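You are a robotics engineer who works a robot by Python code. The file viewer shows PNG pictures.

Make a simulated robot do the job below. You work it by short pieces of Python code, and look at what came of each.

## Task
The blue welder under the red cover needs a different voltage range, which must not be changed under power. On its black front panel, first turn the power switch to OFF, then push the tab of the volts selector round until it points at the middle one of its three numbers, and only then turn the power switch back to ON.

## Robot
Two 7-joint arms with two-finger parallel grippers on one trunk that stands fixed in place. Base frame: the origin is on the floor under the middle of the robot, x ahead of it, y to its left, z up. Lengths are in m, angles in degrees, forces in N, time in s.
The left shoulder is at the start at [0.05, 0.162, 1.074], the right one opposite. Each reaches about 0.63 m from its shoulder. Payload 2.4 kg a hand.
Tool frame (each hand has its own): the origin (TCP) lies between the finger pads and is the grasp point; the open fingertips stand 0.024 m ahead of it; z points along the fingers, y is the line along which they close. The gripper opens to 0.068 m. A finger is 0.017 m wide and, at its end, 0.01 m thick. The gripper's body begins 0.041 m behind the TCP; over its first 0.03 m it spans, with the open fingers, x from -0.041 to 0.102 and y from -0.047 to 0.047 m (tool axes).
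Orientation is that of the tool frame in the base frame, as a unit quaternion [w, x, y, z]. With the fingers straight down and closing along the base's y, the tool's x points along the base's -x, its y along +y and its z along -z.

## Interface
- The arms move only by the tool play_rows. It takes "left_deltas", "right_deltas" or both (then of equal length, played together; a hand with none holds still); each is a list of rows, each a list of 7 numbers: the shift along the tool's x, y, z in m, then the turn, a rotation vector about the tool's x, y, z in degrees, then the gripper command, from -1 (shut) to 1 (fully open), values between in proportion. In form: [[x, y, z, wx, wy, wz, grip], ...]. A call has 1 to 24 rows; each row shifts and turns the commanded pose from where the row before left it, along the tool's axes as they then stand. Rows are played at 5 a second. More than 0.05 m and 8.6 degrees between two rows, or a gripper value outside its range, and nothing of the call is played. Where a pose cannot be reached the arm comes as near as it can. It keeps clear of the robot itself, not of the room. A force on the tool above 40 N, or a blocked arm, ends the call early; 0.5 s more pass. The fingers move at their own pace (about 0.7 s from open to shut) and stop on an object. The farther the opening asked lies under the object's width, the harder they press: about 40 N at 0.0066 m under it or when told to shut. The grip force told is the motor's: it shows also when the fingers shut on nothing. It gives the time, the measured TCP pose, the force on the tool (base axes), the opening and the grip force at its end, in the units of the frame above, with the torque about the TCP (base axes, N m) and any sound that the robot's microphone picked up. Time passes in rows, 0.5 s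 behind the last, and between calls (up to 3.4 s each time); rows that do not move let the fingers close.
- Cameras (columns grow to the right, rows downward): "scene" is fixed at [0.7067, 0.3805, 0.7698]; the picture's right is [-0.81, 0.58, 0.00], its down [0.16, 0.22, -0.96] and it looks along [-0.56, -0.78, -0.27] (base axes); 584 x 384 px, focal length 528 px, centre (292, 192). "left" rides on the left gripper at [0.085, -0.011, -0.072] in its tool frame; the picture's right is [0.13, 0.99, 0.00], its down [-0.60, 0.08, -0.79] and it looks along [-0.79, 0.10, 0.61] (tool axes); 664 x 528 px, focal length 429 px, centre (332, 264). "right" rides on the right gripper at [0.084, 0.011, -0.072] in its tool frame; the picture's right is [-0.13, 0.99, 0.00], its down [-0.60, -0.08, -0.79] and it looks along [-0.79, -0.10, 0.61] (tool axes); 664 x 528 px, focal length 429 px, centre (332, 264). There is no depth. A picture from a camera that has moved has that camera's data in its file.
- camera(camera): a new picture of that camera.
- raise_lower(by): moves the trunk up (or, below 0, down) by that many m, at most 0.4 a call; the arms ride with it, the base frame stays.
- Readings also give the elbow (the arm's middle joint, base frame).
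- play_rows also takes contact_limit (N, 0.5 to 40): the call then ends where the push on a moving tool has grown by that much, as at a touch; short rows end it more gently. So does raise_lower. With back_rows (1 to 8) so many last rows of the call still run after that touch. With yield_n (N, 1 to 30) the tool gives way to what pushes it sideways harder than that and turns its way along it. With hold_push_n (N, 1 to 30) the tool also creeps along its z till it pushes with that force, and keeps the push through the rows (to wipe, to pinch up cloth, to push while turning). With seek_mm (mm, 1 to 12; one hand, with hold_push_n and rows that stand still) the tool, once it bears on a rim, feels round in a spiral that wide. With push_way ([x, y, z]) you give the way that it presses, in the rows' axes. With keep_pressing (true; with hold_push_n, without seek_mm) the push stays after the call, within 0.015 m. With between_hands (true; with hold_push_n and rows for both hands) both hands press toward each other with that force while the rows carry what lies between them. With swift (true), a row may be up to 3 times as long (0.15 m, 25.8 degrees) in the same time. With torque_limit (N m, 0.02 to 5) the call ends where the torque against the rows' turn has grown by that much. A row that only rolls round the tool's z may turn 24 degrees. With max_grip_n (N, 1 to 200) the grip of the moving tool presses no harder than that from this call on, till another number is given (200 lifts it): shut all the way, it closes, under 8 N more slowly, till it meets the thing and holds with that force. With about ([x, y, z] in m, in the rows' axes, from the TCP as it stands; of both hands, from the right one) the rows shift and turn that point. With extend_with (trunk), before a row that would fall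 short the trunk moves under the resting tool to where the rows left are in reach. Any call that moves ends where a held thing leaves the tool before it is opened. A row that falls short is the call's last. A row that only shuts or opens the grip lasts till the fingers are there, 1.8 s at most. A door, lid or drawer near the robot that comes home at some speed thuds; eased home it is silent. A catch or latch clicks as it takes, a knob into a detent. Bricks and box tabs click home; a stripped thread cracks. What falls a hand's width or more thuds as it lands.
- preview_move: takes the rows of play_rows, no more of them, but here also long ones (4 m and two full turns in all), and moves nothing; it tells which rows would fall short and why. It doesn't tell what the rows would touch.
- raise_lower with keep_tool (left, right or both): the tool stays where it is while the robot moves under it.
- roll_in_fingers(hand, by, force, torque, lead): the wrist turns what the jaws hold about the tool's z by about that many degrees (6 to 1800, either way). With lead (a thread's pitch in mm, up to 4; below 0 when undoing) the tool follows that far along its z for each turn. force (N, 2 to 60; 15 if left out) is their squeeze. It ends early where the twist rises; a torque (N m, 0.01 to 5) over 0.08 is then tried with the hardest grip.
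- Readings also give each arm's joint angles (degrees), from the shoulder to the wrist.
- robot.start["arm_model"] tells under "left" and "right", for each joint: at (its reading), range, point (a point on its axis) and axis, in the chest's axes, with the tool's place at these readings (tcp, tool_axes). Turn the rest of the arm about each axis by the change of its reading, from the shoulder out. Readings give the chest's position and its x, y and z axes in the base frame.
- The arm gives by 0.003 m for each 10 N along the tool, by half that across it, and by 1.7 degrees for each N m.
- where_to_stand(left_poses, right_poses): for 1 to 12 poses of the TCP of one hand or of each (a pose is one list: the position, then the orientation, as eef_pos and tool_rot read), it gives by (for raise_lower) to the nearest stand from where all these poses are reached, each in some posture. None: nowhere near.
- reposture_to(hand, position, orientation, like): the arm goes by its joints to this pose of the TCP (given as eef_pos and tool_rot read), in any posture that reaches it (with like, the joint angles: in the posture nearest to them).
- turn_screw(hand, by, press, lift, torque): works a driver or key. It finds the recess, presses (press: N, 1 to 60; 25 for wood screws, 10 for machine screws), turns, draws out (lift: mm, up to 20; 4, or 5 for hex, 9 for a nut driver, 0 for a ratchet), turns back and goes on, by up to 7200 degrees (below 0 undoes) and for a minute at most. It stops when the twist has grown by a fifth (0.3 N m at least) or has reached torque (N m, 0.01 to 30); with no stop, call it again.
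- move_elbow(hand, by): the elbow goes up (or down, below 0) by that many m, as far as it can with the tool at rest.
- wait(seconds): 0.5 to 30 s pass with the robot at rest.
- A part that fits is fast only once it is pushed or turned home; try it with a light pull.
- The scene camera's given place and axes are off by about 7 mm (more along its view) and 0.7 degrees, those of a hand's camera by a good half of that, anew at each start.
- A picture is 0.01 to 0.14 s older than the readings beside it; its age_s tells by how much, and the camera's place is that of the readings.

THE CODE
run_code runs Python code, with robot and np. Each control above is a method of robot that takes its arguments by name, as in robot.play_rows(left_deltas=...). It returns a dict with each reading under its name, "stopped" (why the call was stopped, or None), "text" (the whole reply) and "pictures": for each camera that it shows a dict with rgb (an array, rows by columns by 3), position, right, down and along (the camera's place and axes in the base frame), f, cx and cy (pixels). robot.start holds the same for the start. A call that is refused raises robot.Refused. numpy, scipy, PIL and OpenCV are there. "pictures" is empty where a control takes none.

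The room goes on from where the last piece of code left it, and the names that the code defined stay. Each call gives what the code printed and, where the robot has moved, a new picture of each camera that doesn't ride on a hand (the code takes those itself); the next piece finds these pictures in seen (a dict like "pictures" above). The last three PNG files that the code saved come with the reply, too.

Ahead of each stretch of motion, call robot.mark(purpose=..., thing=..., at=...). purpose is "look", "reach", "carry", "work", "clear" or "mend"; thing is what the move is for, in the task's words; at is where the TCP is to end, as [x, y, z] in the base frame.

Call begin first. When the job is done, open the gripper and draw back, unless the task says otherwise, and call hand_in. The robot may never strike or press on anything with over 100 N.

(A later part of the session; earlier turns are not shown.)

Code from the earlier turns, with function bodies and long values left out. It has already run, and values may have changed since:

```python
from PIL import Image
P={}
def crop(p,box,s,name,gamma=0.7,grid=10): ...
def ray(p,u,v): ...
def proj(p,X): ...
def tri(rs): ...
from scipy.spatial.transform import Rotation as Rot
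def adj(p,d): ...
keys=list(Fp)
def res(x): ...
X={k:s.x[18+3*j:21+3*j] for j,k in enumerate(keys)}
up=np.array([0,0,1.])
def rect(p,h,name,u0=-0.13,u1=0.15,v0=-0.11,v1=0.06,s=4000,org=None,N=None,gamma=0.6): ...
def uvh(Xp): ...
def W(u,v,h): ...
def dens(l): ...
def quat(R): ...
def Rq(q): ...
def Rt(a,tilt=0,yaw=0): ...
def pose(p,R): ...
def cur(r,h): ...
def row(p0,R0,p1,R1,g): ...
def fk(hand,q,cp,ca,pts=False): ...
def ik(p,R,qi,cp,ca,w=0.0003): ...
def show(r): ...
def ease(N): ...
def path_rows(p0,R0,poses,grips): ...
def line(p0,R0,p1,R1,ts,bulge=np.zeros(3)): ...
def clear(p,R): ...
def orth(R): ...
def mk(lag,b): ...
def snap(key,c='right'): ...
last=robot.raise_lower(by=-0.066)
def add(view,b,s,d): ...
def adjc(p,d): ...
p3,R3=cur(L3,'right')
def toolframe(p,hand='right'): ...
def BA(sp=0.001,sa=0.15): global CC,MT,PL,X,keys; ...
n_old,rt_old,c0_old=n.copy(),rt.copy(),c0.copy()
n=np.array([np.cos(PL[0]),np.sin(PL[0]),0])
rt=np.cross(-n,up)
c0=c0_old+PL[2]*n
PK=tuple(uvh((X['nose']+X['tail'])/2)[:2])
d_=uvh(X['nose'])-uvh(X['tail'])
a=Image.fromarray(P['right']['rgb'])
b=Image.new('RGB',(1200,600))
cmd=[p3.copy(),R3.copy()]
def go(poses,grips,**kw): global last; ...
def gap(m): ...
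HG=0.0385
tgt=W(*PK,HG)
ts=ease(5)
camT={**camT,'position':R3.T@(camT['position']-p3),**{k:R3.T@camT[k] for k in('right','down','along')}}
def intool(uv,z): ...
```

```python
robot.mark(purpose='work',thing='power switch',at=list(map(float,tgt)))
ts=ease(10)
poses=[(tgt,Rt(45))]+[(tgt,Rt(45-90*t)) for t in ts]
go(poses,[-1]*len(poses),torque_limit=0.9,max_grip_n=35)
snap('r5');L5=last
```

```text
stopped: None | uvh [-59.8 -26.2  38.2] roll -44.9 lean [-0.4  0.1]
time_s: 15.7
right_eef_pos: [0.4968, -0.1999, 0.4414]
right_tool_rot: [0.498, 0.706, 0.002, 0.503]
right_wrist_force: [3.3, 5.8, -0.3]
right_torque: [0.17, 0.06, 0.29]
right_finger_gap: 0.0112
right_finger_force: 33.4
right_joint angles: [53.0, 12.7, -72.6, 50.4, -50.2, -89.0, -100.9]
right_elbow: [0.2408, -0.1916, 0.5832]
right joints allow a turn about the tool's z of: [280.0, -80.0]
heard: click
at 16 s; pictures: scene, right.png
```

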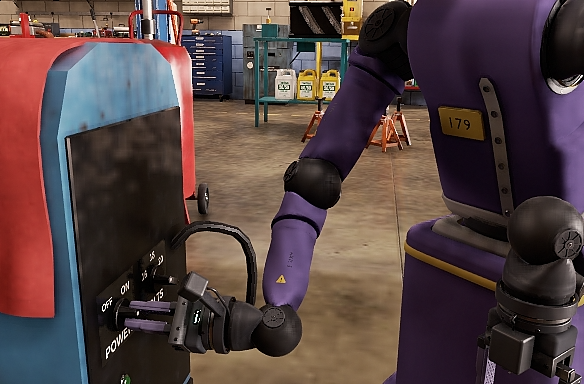

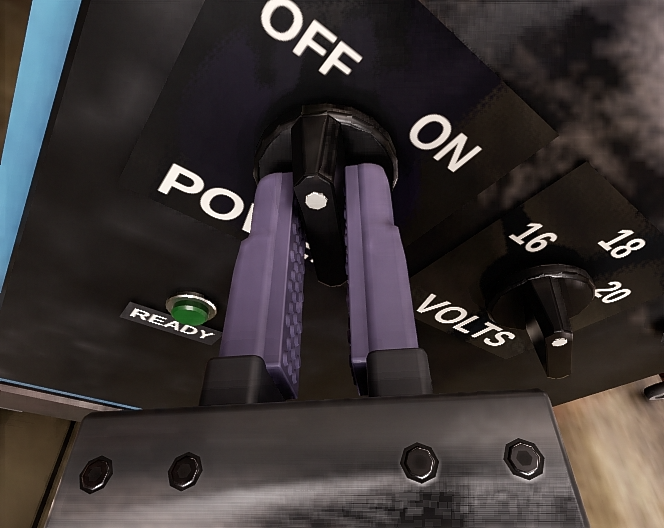

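```python
crop(P['r5'],(400,190,660,400),4,'a.png',0.5,20)
c5=adjc(P['r5'],MT['right'])
rect(c5,0,'b.png',u0=-0.11,u1=0.11,v0=-0.08,v1=0.03,s=5000,gamma=0.5)
rect(CC['right1'],0.0315,'c.png',u0=0.01,u1=0.1,v0=-0.07,v1=0.02,s=9000,gamma=0.5)
for k,(x,y) in(('r4',(521,288)),('r5',(190,313)),('r3',(497,204))):print(k,P[k]['rgb'][y-3:y+3,x-3:x+3].mean((0,1)))
```

```text
r4 [30.2778 94.7778 32.6389]
r5 [34.7222 86.5    33.9722]
r3 [ 31.7778 102.0556  36.1111]
at 16 s; pictures: a.png, b.png, c.png
```

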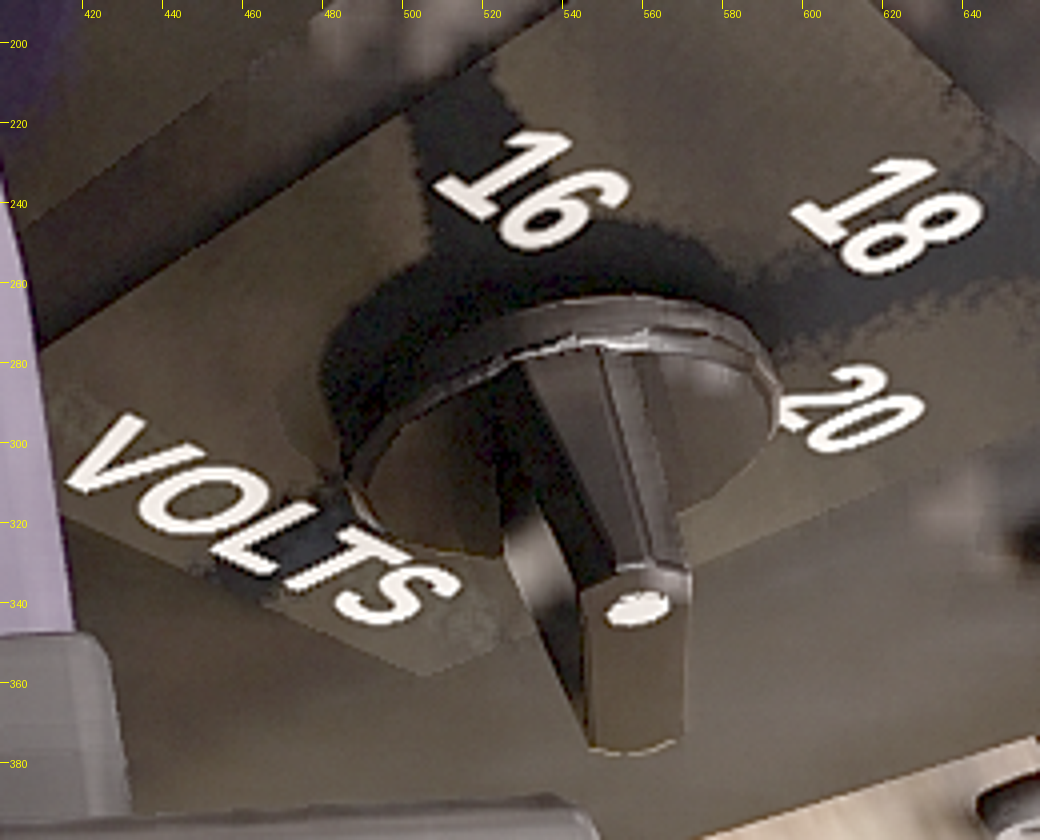

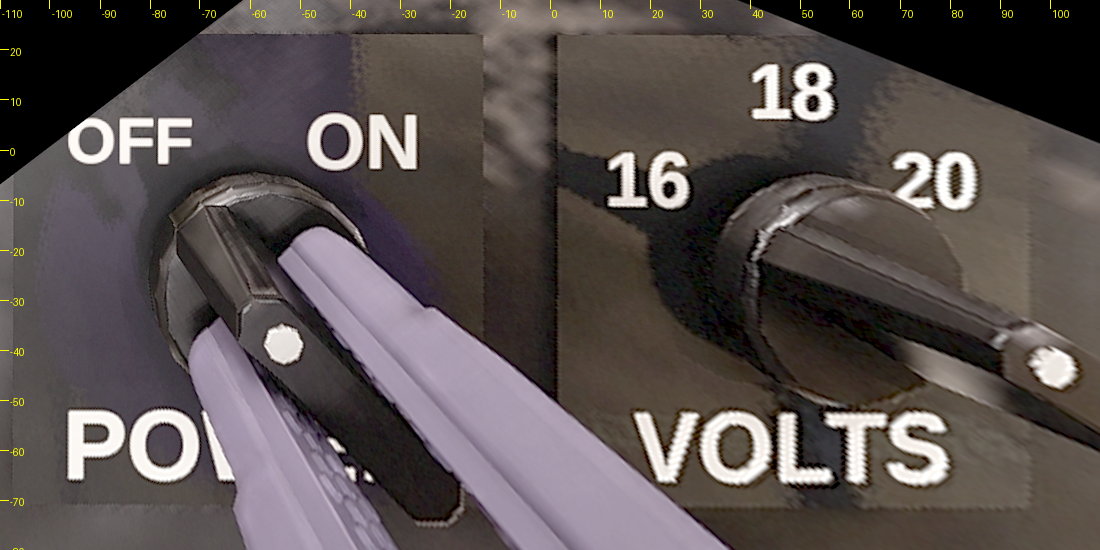

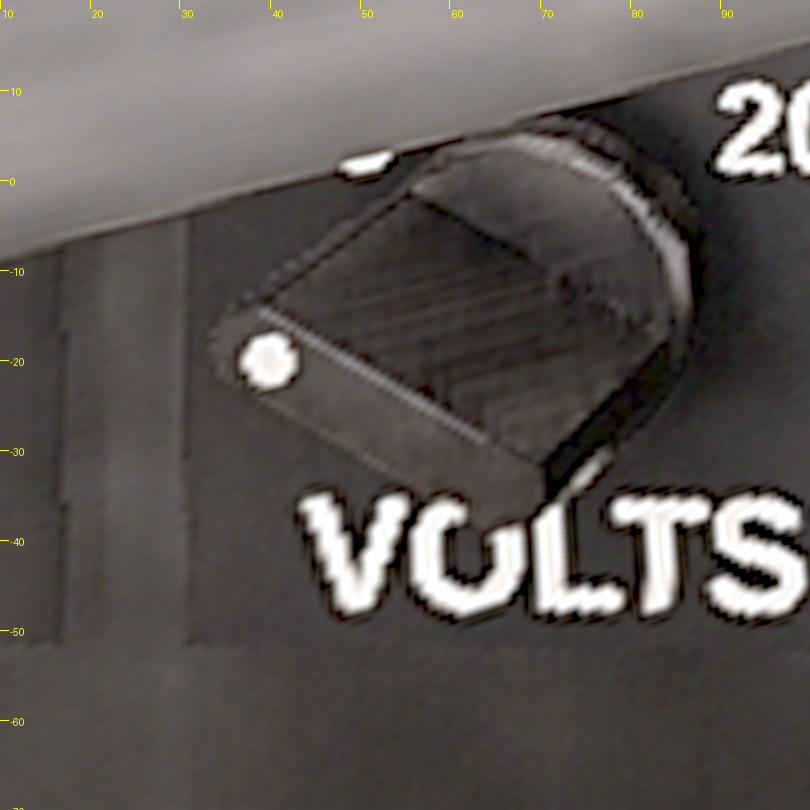

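```python
VK=(PK[0]+0.1092-0.0005,PK[1]-0.0002)
def pushpose(a,d,h=HG,r=0.014):
    A=np.radians(a)
    return W(VK[0]+r*np.sin(A)-d*np.cos(A),VK[1]+r*np.cos(A)+d*np.sin(A),h),Rt(a)
pv_,Rv=pushpose(-60,0.020,0.066)
def hop(pa,aa,pb,ab,N,hup):
    # leaves along the panel normal, then curves across to pb
    A=uvh(pa);B=uvh(pb);out=[]
    out.append((W(A[0],A[1],A[2]+0.009),Rt(aa)));out.append((W(A[0],A[1],A[2]+0.023),Rt(aa)))
    for t in ease(N):
        h=(A[2]+0.028)*(1-t)+B[2]*t+hup*np.sqrt(max(4*t*(1-t),0))
        out.append((W(*(A[:2]+(B[:2]-A[:2])*t),h),Rt(aa+(ab-aa)*t)))
    return out
hp=hop(tgt,-45,pv_,-60,6,0.008)
print(np.array([uvh(p) for p,_ in hp]),[clear(*k) for k in hp],clear(*pushpose(0,0.0156)))
allp=hp+[pushpose(-60,0.02)]+[pushpose(a,0.0156) for a in np.linspace(-60,0,9)]
print(robot.preview_move(right_deltas=path_rows(*cmd,allp,[-1]*len(allp)))['text'])
robot.mark(purpose='clear',thing='power switch',at=list(map(float,tgt)))
go([(tgt,Rt(-45))],[gap(0.024)])
robot.mark(purpose='reach',thing='tab of the volts selector',at=list(map(float,pv_)))
go(hp,[gap(0.024)]*4+[-1]*4,max_grip_n=35)
snap('r6');L6=last
```

```text
[[-0.0572 -0.026   0.0475]
 [-0.0572 -0.026   0.0615]
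 [-0.0493 -0.0269  0.0711]
 [-0.0336 -0.0288  0.0735]
 [-0.0139 -0.0312  0.0743]
 [ 0.0057 -0.0336  0.0733]
 [ 0.0215 -0.0355  0.0706]
 [ 0.0294 -0.0365  0.066 ]] [(0.16, 0.024), (0.165, 0.038), (0.161, 0.047), (0.149, 0.049), (0.132, 0.05), (0.116, 0.049), (0.102, 0.047), (0.094, 0.042)] (0.058, 0.014)
every row is in reach
stopped: None | uvh [-59.3 -26.7  38.5] roll -45.2 lean [-0.3  0.1]
time_s: 17.0
right_eef_pos: [0.4963, -0.2, 0.4409]
right_tool_rot: [0.5, 0.706, 0.003, 0.501]
right_wrist_force: [0.3, 0.0, -0.6]
right_mean force: [1.22, 0.31, 0.39]
right_torque: [-0.01, 0.0, -0.03]
right_finger_gap: 0.0246
right_finger_force: 0.0
right_joint angles: [53.0, 12.5, -72.7, 50.0, -50.2, -88.9, -100.9]
right_elbow: [0.2408, -0.1916, 0.5832]
right joints allow a turn about the tool's z of: [270.0, -80.0]
stopped: None | uvh [ 27.5 -36.7  66.1] roll -59.6 lean [-0.2  0.2]
time_s: 19.7
right_eef_pos: [0.4154, -0.2419, 0.4309]
right_tool_rot: [0.56, 0.7, 0.091, 0.434]
right_wrist_force: [0.3, 0.2, -0.4]
right_torque: [0.0, 0.01, 0.0]
right_finger_gap: 0.0
right_finger_force: 26.3
right_joint angles: [41.7, 29.0, -75.9, 73.8, -51.7, -99.5, -113.7]
right_elbow: [0.1925, -0.2562, 0.5767]
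right joints allow a turn about the tool's z of: [290.0, -90.0]
at 20 s; pictures: scene, right.png
```

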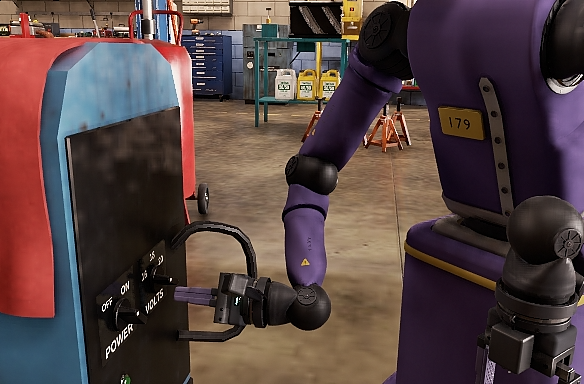

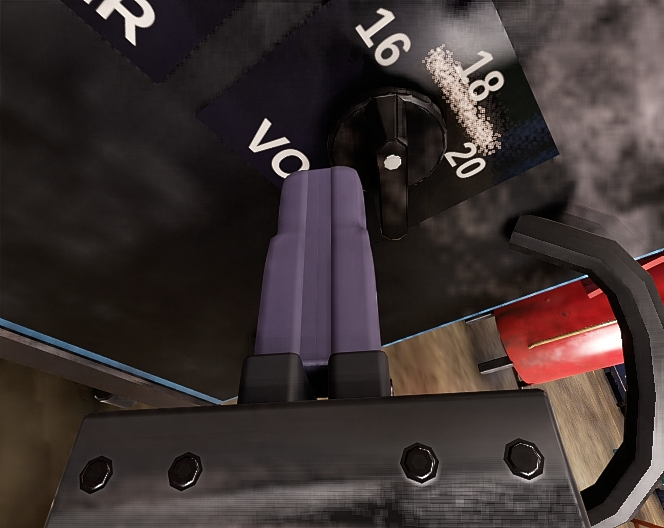

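```python
crop(P['r6'],(260,70,470,260),5,'a.png',0.5)
def dot(p,uv,w=14):
    x,y=map(int,uv);a=p['rgb'][y-w:y+w,x-w:x+w].astype(float).mean(2);m=a>(a.max()+np.median(a))/2
    yy,xx=np.nonzero(m);return (x-w+xx.mean()+.5,y-w+yy.mean()+.5),m.sum()
dv,ar=dot(P['r6'],(393,162));print(dv,ar)
for z in(0.033,0.0345,0.036):print(intool(dv,z),intool((394.5,240),z-0.001))
print('fingers',intool((281,180),0.022),intool((362,178),0.022))
sp=robot.camera(camera='scene')['pictures']['scene'];crop(sp,(85,235,205,384),7,'s.png')
```

```text
(np.float64(392.74064171122996), np.float64(162.29144385026737)) 187
[0.0009 0.0198 0.033 ] [-0.0318  0.0195  0.032 ]
[-0.0004  0.0199  0.0345] [-0.0335  0.0196  0.0335]
[-0.0016  0.02    0.036 ] [-0.0353  0.0197  0.035 ]
fingers [ 0.008  -0.0103  0.022 ] [0.0058 0.0109 0.022 ]
at 20 s; pictures: a.png, s.png
```

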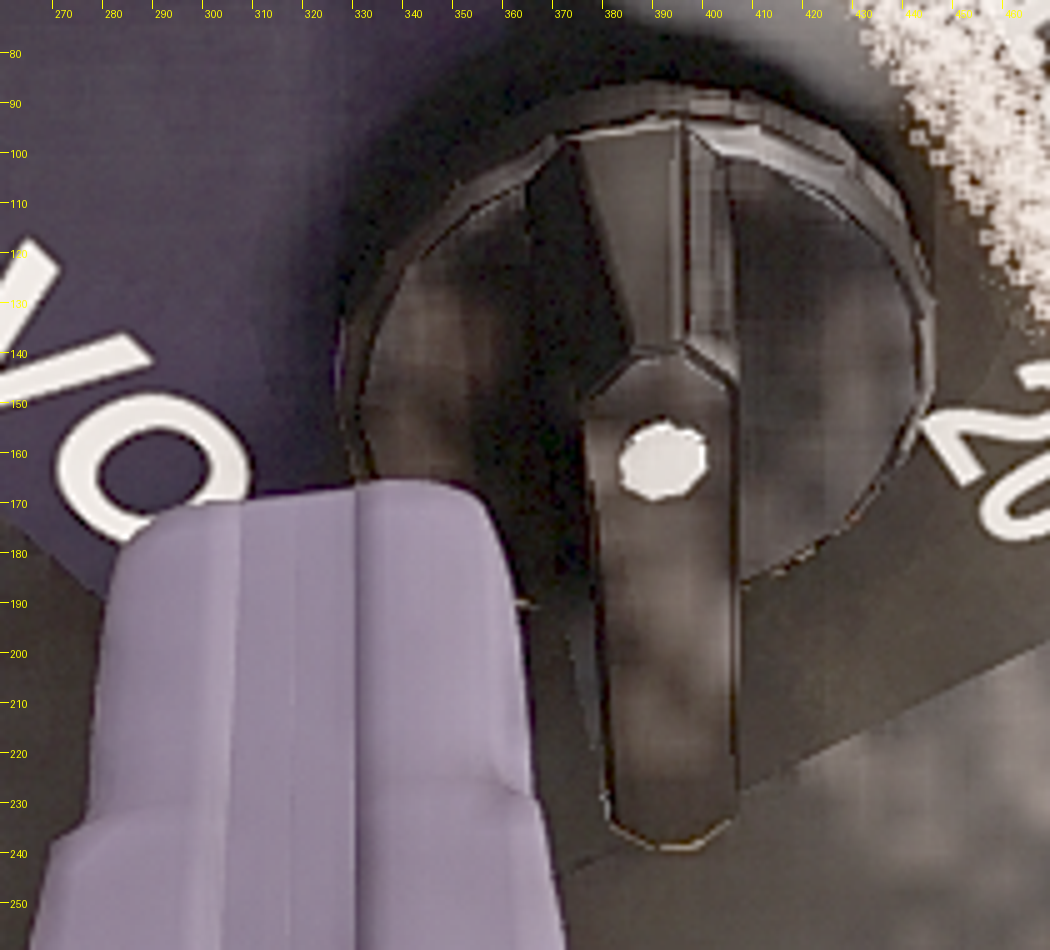

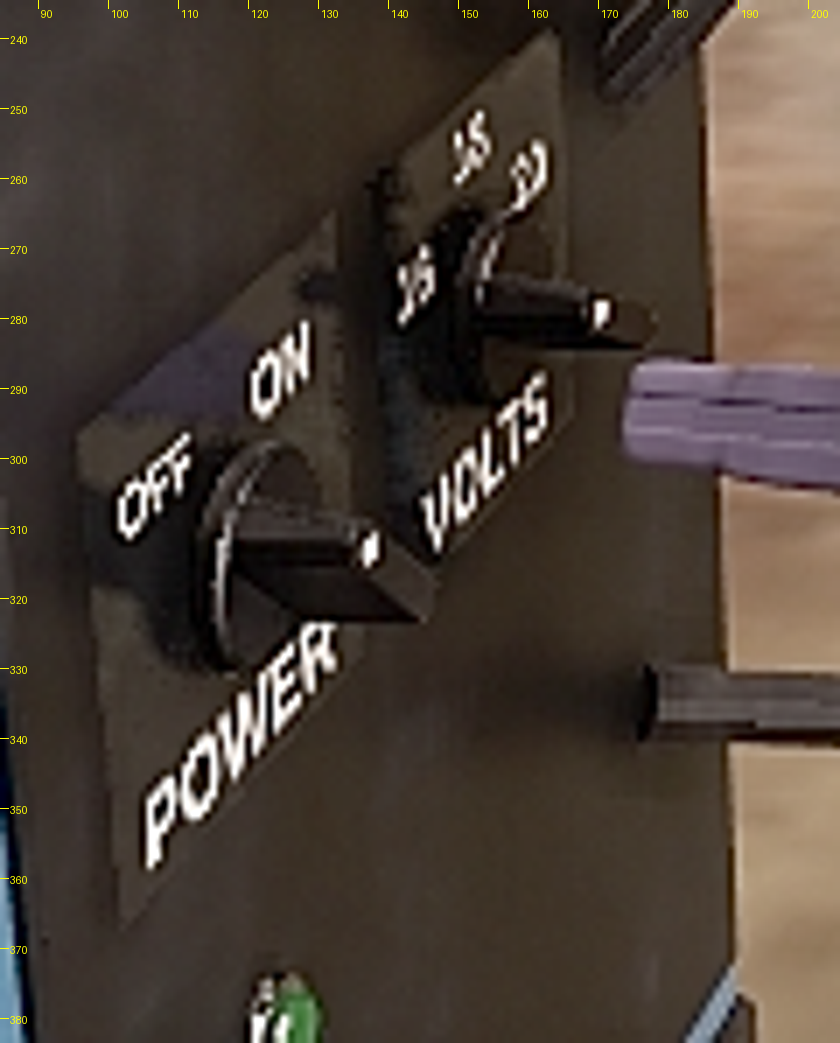

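```python
pin=pushpose(-60,0.0195)
robot.mark(purpose='reach',thing='tab of the volts selector',at=list(map(float,pin[0])))
go(line(*cmd,*pin,ease(3)),[-1]*3)
pe=pushpose(0,0.016)
if not last['stopped'] and np.linalg.norm(last['right_wrist_force'])<4:
    robot.mark(purpose='work',thing='tab of the volts selector',at=list(map(float,pe[0])))
    poses=[pushpose(-60,0.0165)]+[pushpose(-60+60*t,0.016) for t in ease(10)]
    go(poses,[-1]*len(poses),contact_limit=28)
snap('r7');L7=last
```

```text
stopped: None | uvh [ 26.8 -36.6  38.5] roll -59.7 lean [-0.1  0.4]
time_s: 20.7
right_eef_pos: [0.4354, -0.2609, 0.431]
right_tool_rot: [0.561, 0.699, 0.091, 0.434]
right_wrist_force: [0.0, -0.3, 0.1]
right_torque: [-0.01, 0.01, -0.03]
right_finger_gap: 0.0
right_finger_force: 26.4
right_joint angles: [43.9, 30.0, -74.7, 70.1, -50.3, -94.6, -112.2]
right_elbow: [0.1988, -0.2623, 0.5818]
right joints allow a turn about the tool's z of: [290.0, -90.0]
stopped: None | uvh [ 33.4 -11.5  37.1] roll 0.1 lean [-0.  0.]
time_s: 23.4
right_eef_pos: [0.4317, -0.2666, 0.4561]
right_tool_rot: [0.27, 0.653, -0.271, 0.654]
right_wrist_force: [-1.0, 0.4, 0.1]
right_torque: [0.03, 0.03, 0.01]
right_finger_gap: 0.0
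right_finger_force: 25.7
right_joint angles: [37.3, 33.8, -63.5, 81.6, -56.3, -92.8, -60.9]
right_elbow: [0.1786, -0.2781, 0.5833]
right joints allow a turn about the tool's z of: [240.0, -150.0]
at 23 s; pictures: scene, right.png
```

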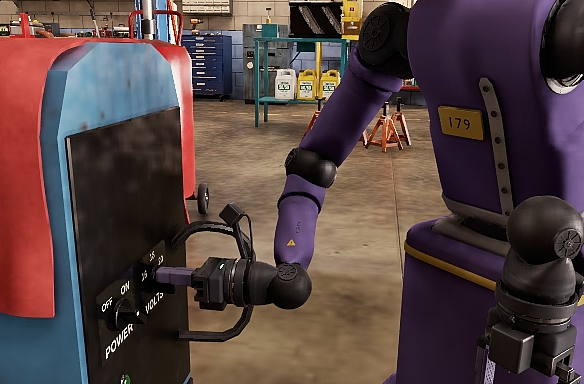

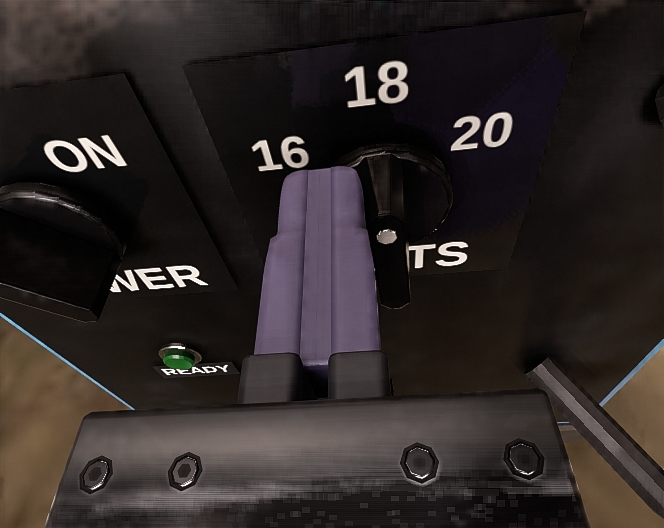

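```python
crop(P['r7'],(300,130,500,330),5,'a.png',0.45)
c7=adjc(P['r7'],MT['right'])
rect(c7,0.0315,'b.png',u0=0.0,u1=0.1,v0=-0.06,v1=0.04,s=10000,gamma=0.45)
dv,ar=dot(P['r7'],(387,236));print(dv,ar,intool(dv,0.007),intool((397,309),0.006))
```

```text
(np.float64(389.31739130434784), np.float64(237.0391304347826)) 115 [-0.0015  0.0165  0.007 ] [-0.0345  0.0178  0.006 ]
at 23 s; pictures: a.png, b.png
```

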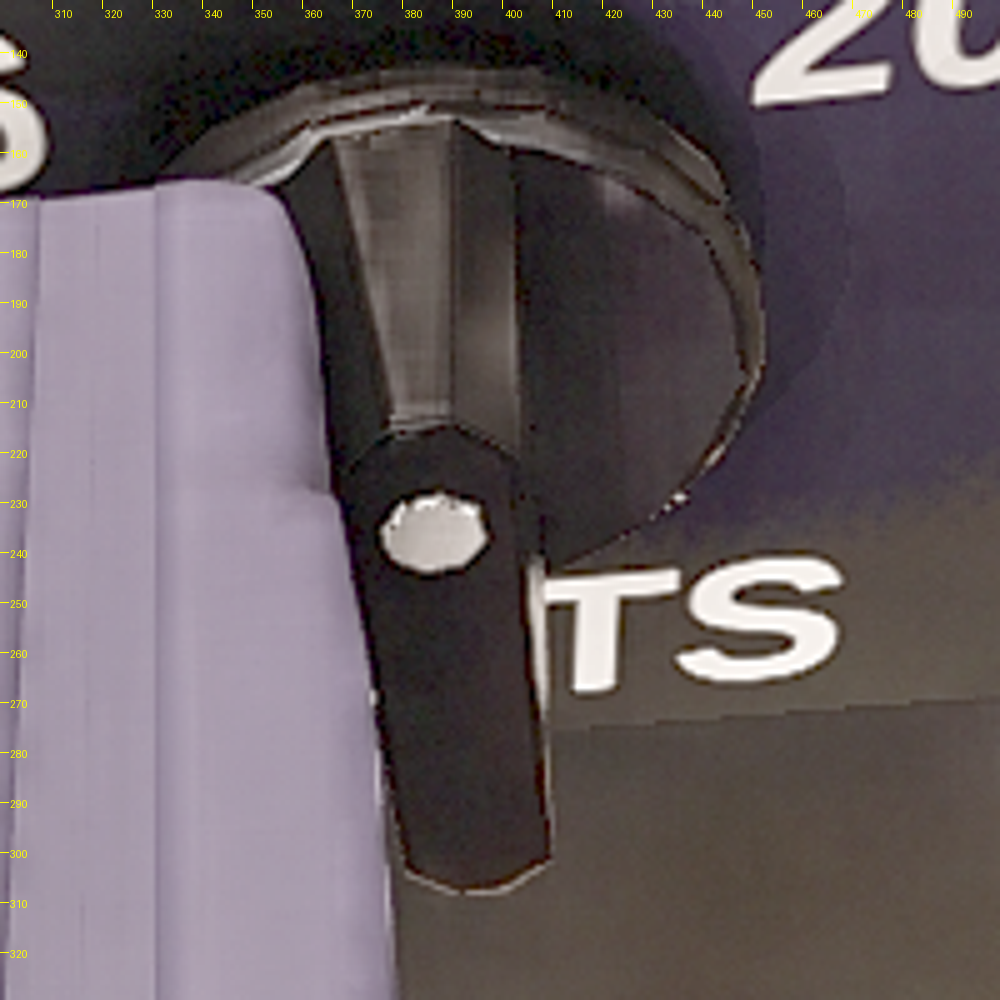

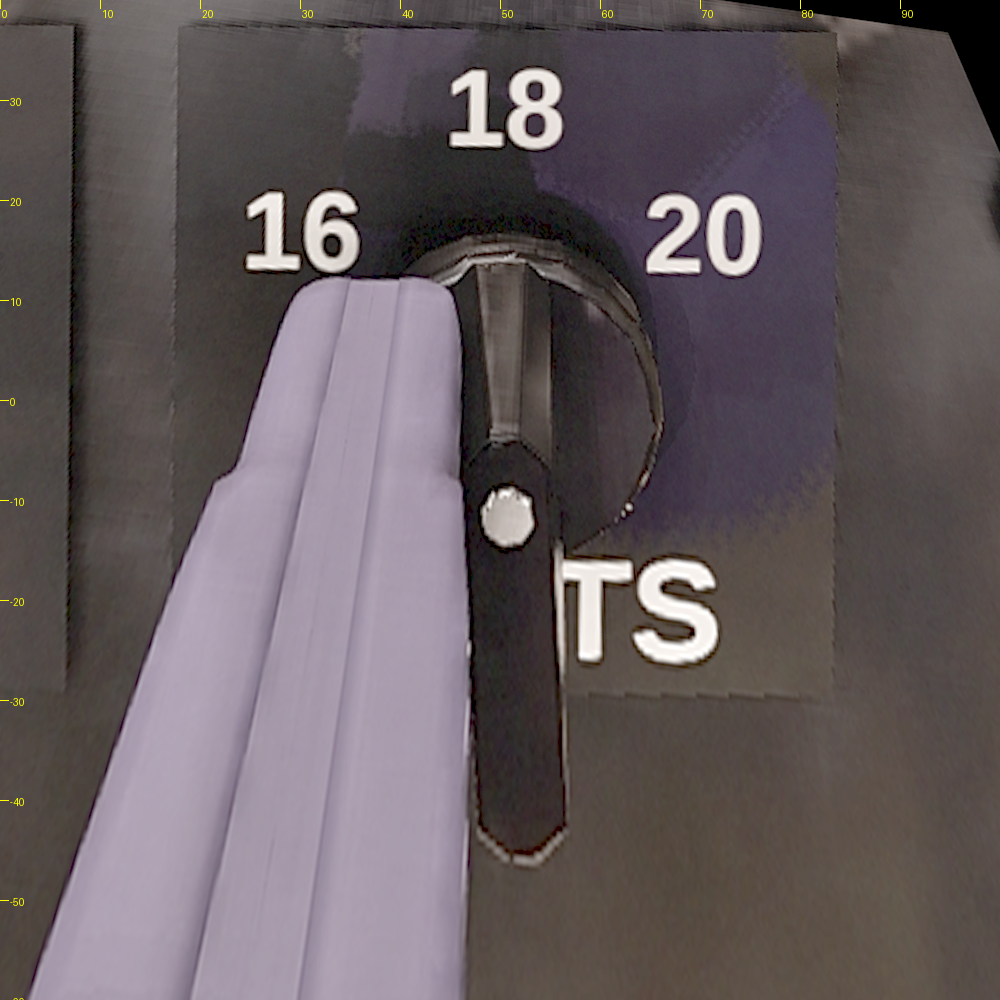

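```python
pe=pushpose(2.8,0.016)
robot.mark(purpose='work',thing='tab of the volts selector',at=list(map(float,pe[0])))
go([pe],[-1],contact_limit=20)
snap('r8');L8=last
c8=adjc(P['r8'],MT['right'])
rect(c8,0.0315,'b.png',u0=0.0,u1=0.1,v0=-0.06,v1=0.04,s=10000,gamma=0.45)
```

```text
stopped: None | uvh [ 33.9 -11.2  37.4] roll 2.9 lean [-0.2  0.3]
time_s: 24.1
right_eef_pos: [0.4312, -0.2667, 0.4564]
right_tool_rot: [0.253, 0.645, -0.285, 0.662]
right_wrist_force: [0.6, -0.4, 0.6]
right_torque: [0.02, 0.03, -0.01]
right_finger_gap: 0.0
right_finger_force: 25.9
right_joint angles: [36.9, 33.9, -63.0, 81.9, -56.7, -92.8, -58.4]
right_elbow: [0.1785, -0.2793, 0.585]
right joints allow a turn about the tool's z of: [240.0, -150.0]
heard: click
at 24 s; pictures: scene, right.png, b.png
```

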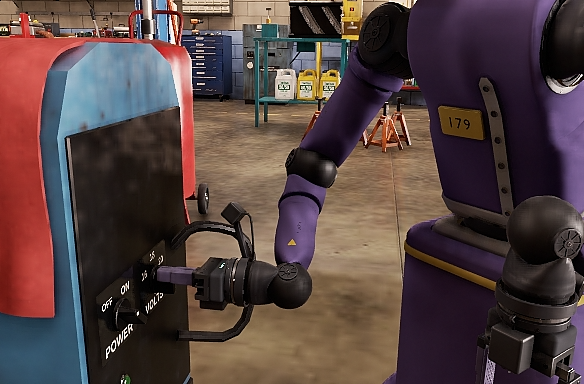

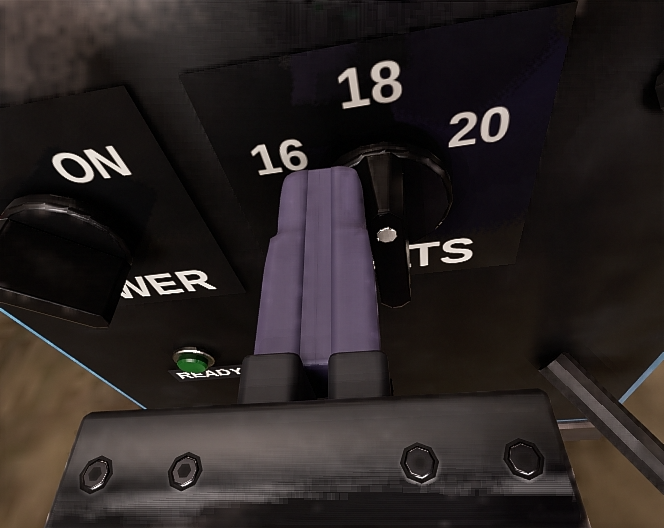

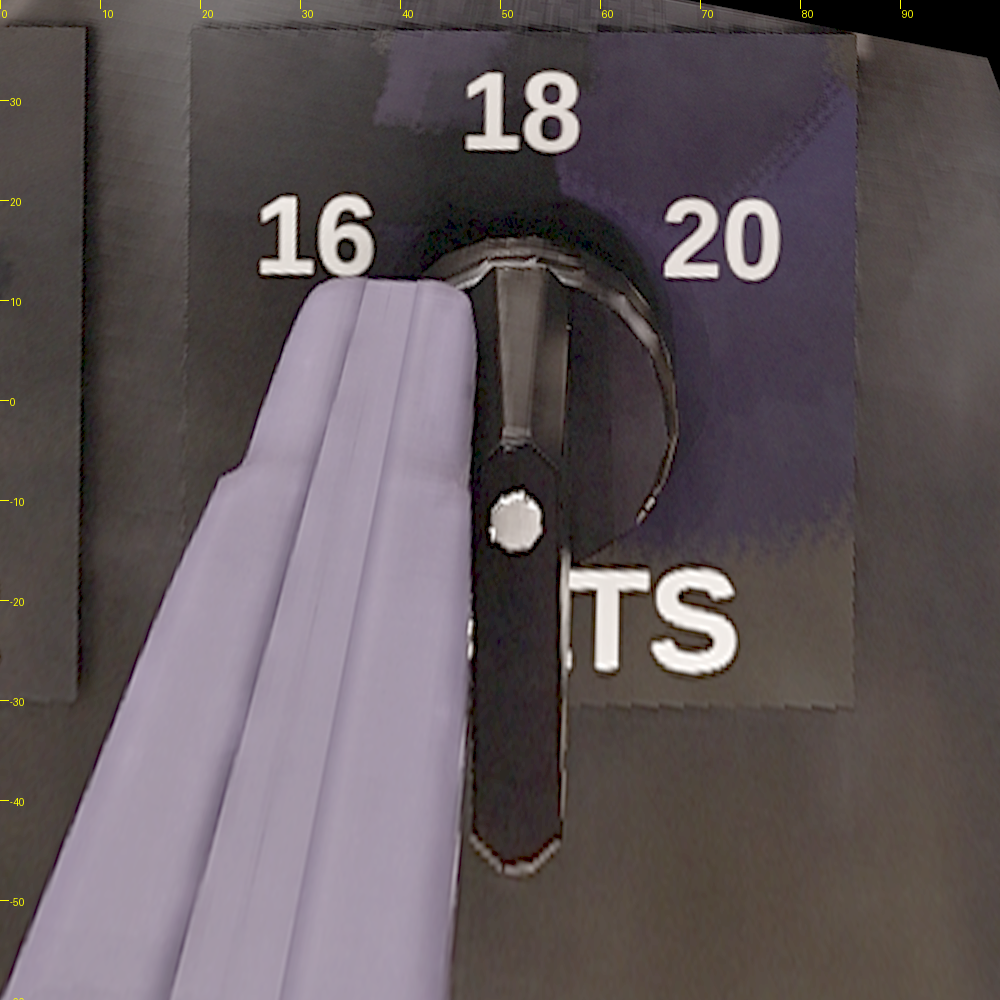

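```python
PK2=(PK[0]-0.0008,PK[1]+0.0002);tgt2=W(*PK2,HG)
A=uvh(cmd[0])
out=[(W(A[0]-0.002,A[1],A[2]+0.006),Rt(2.8)),(W(A[0]-0.004,A[1],A[2]+0.021),Rt(2.0))]
A2=np.array([A[0]-0.004,A[1]]);B=np.array(PK2)
for t in ease(8):
    out.append((W(*(A2+(B-A2)*t),0.065+0.009*np.sqrt(max(4*t*(1-t),0))),Rt(2-47*t)))
out+=[(W(*PK2,h),Rt(-45)) for h in(0.056,0.046,HG)]
gr=[-1,-1,-1]+[gap(0.025)]*(len(out)-3)
rows=path_rows(*cmd,out,gr);print(np.linalg.norm(np.array(rows)[:,3:6],axis=1).max(),robot.preview_move(right_deltas=rows)['text'])
robot.mark(purpose='reach',thing='power switch',at=list(map(float,tgt2)))
go(out,gr)
snap('r9');L9=last
dv,ar=dot(P['r9'],(315,201));print(dv,intool(dv,0.007))
c9=adjc(P['r9'],MT['right'])
rect(c9,0.0315,'b.png',u0=-0.1,u1=0.1,v0=-0.06,v1=0.04,s=5000,gamma=0.45)
```

```text
7.343750000000001 every row is in reach
stopped: None | uvh [-60.7 -26.4  39.3] roll -45.0 lean [0.  0.3]
time_s: 27.2
right_eef_pos: [0.4967, -0.1985, 0.4412]
right_tool_rot: [0.501, 0.705, 0.0, 0.501]
right_wrist_force: [-0.1, 0.8, 0.2]
right_torque: [0.0, 0.04, 0.0]
right_finger_gap: 0.0249
right_finger_force: 0.0
right_joint angles: [52.8, 12.1, -71.7, 49.7, -51.0, -88.9, -101.0]
right_elbow: [0.2404, -0.1857, 0.5825]
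right joints allow a turn about the tool's z of: [280.0, -80.0]
(np.float64(316.2189781021898), np.float64(200.6970802919708)) [0.0134 0.0003 0.007 ]
at 27 s; pictures: scene, right.png, b.png
```

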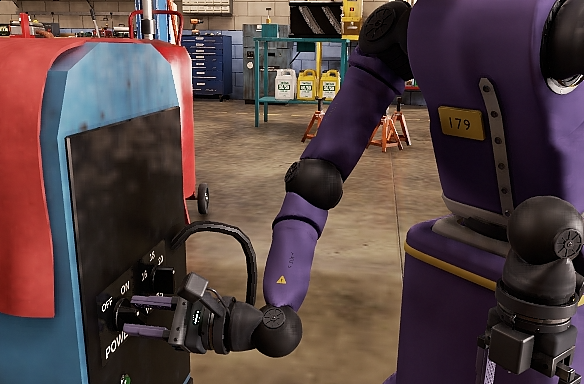

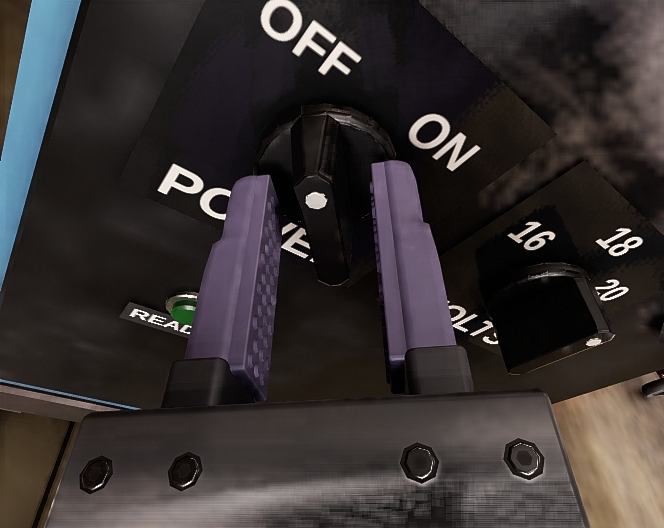

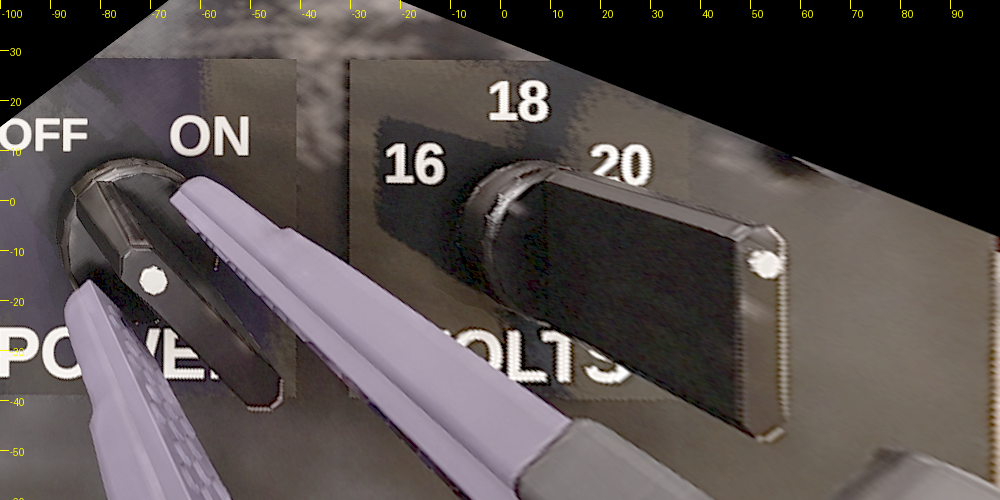

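```python
robot.mark(purpose='work',thing='power switch',at=list(map(float,tgt2)))
poses=[(tgt2,Rt(-45))]+[(tgt2,Rt(-45+90.5*t)) for t in ease(10)]
go(poses,[-1]*len(poses),torque_limit=0.9,max_grip_n=35)
snap('r10');L10=last
rect(adjc(P['r10'],MT['right']),0.0315,'b.png',u0=-0.11,u1=-0.01,v0=-0.06,v1=0.04,s=8000,gamma=0.45)
```

```text
stopped: None | uvh [-58.7 -25.8  38.4] roll 45.0 lean [0.5 0.3]
time_s: 30.4
right_eef_pos: [0.4959, -0.2005, 0.4418]
right_tool_rot: [0.003, 0.496, -0.501, 0.709]
right_wrist_force: [-8.9, -5.2, 0.3]
right_torque: [-0.07, 0.25, -0.08]
right_finger_gap: 0.0114
right_finger_force: 34.8
right_joint angles: [48.4, 10.3, -60.3, 49.6, -60.9, -85.2, -13.7]
right_elbow: [0.229, -0.1843, 0.5734]
right joints allow a turn about the tool's z of: [180.0, -170.0]
heard: click
at 30 s; pictures: scene, right.png, b.png
```

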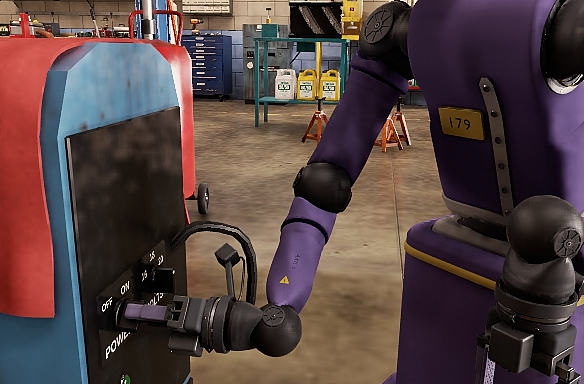

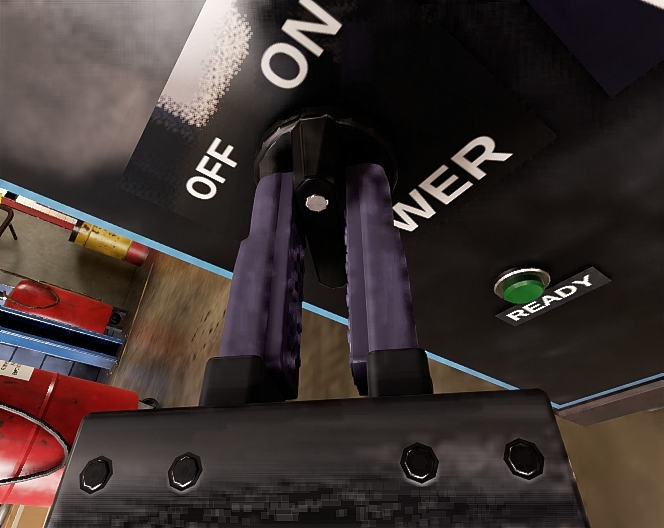

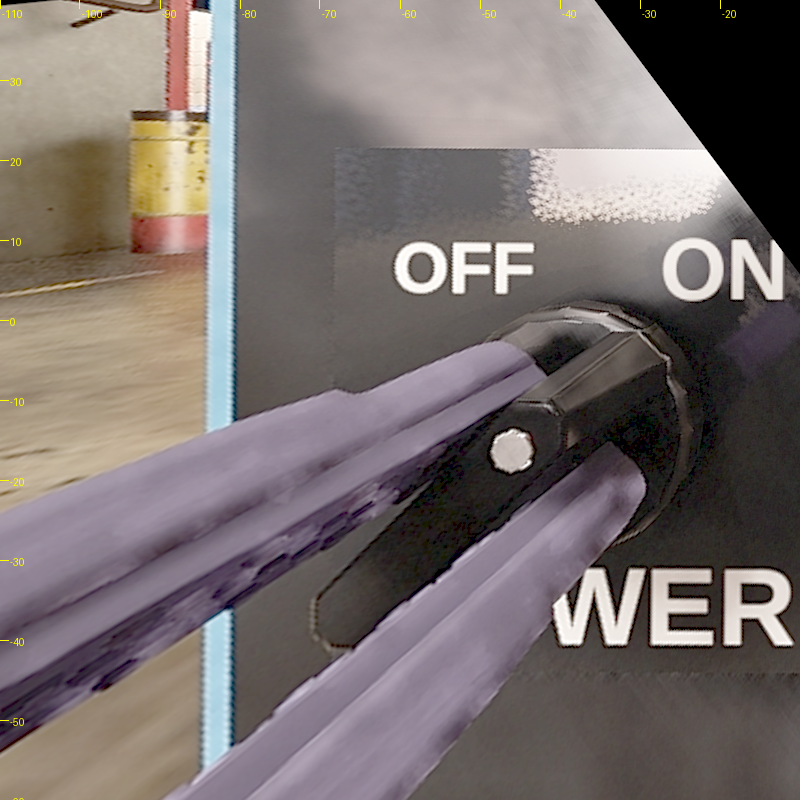

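```python
end=W(*PK2,0.14)
out=[(tgt2,Rt(45.5))]+line(tgt2,Rt(45.5),end,Rt(45.5),ease(6))
gr=[gap(0.03)]+[1]*6
print(robot.preview_move(right_deltas=path_rows(*cmd,out,gr))['text'])
robot.mark(purpose='clear',thing='power switch',at=list(map(float,end)))
go(out,gr)
snap('r11')
sp=robot.camera(camera='scene')['pictures']['scene'];crop(sp,(85,235,205,384),7,'s.png')
rect(adjc(P['r11'],MT['right']),0.0315,'b.png',u0=-0.11,u1=0.1,v0=-0.08,v1=0.04,s=5000,gamma=0.45)
```

```text
every row is in reach
stopped: None | uvh [-58.7 -25.1 139.5] roll 45.5 lean [0.1 0.1]
time_s: 33.8
right_eef_pos: [0.4244, -0.129, 0.4425]
right_tool_rot: [-0.003, 0.497, -0.502, 0.708]
right_wrist_force: [0.6, 0.3, -1.3]
right_torque: [-0.01, 0.01, 0.01]
right_finger_gap: 0.0681
right_finger_force: 0.1
right_joint angles: [38.4, 6.3, -64.5, 63.6, -67.1, -99.9, -20.2]
right_elbow: [0.1895, -0.165, 0.5562]
right joints allow a turn about the tool's z of: [190.0, -160.0]
at 34 s; pictures: scene, right.png, s.png, b.png
```

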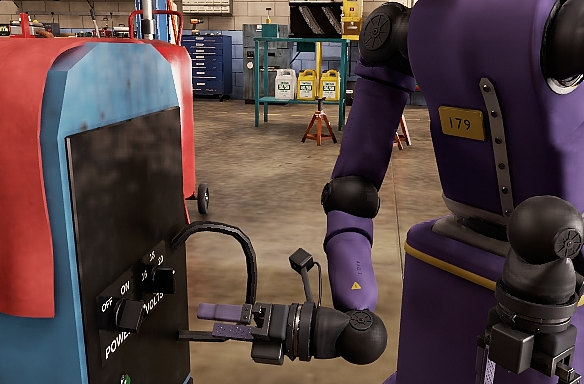

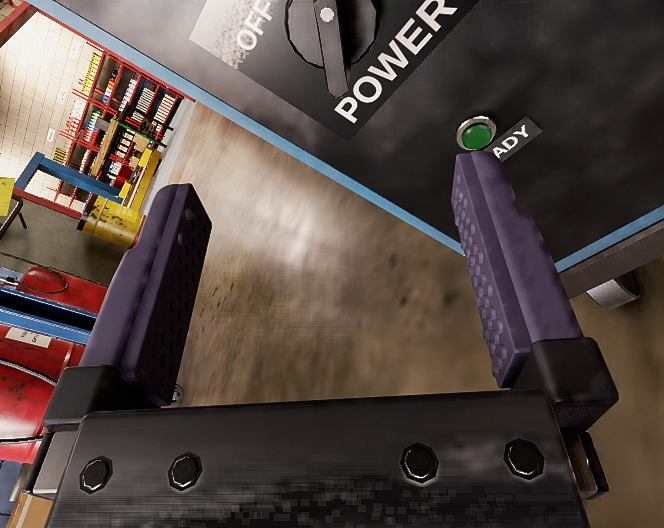

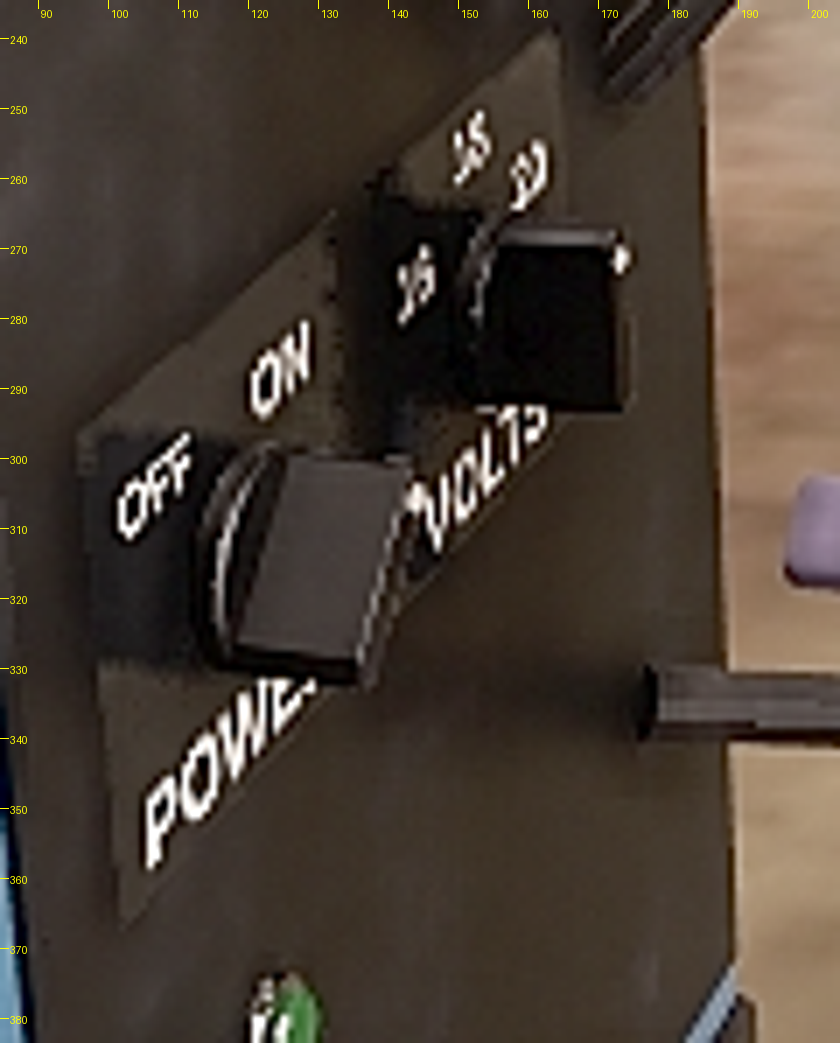

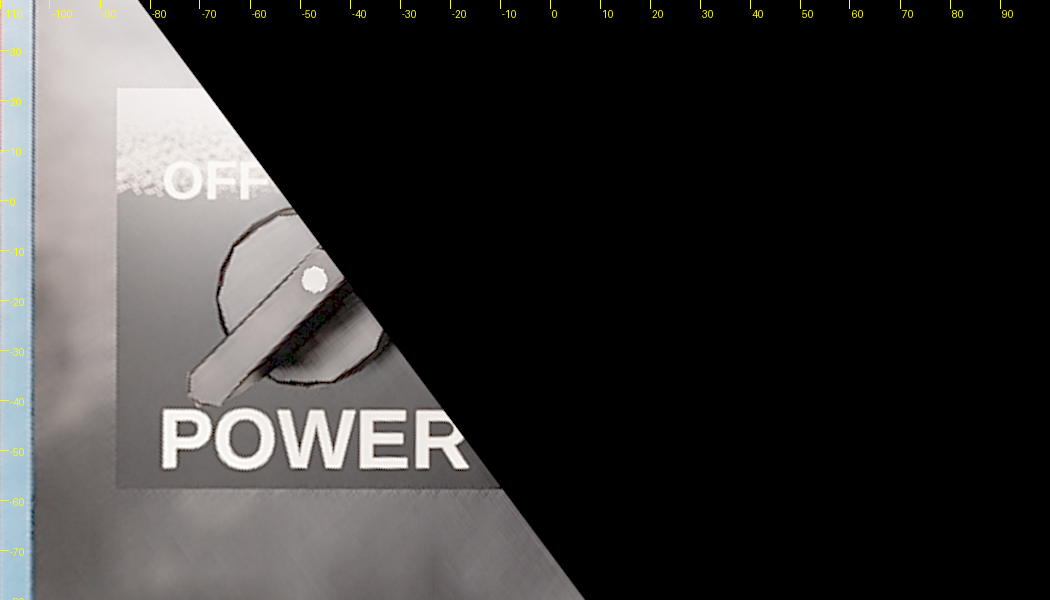

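Request:
hand_in()

```text
Handed in.
```

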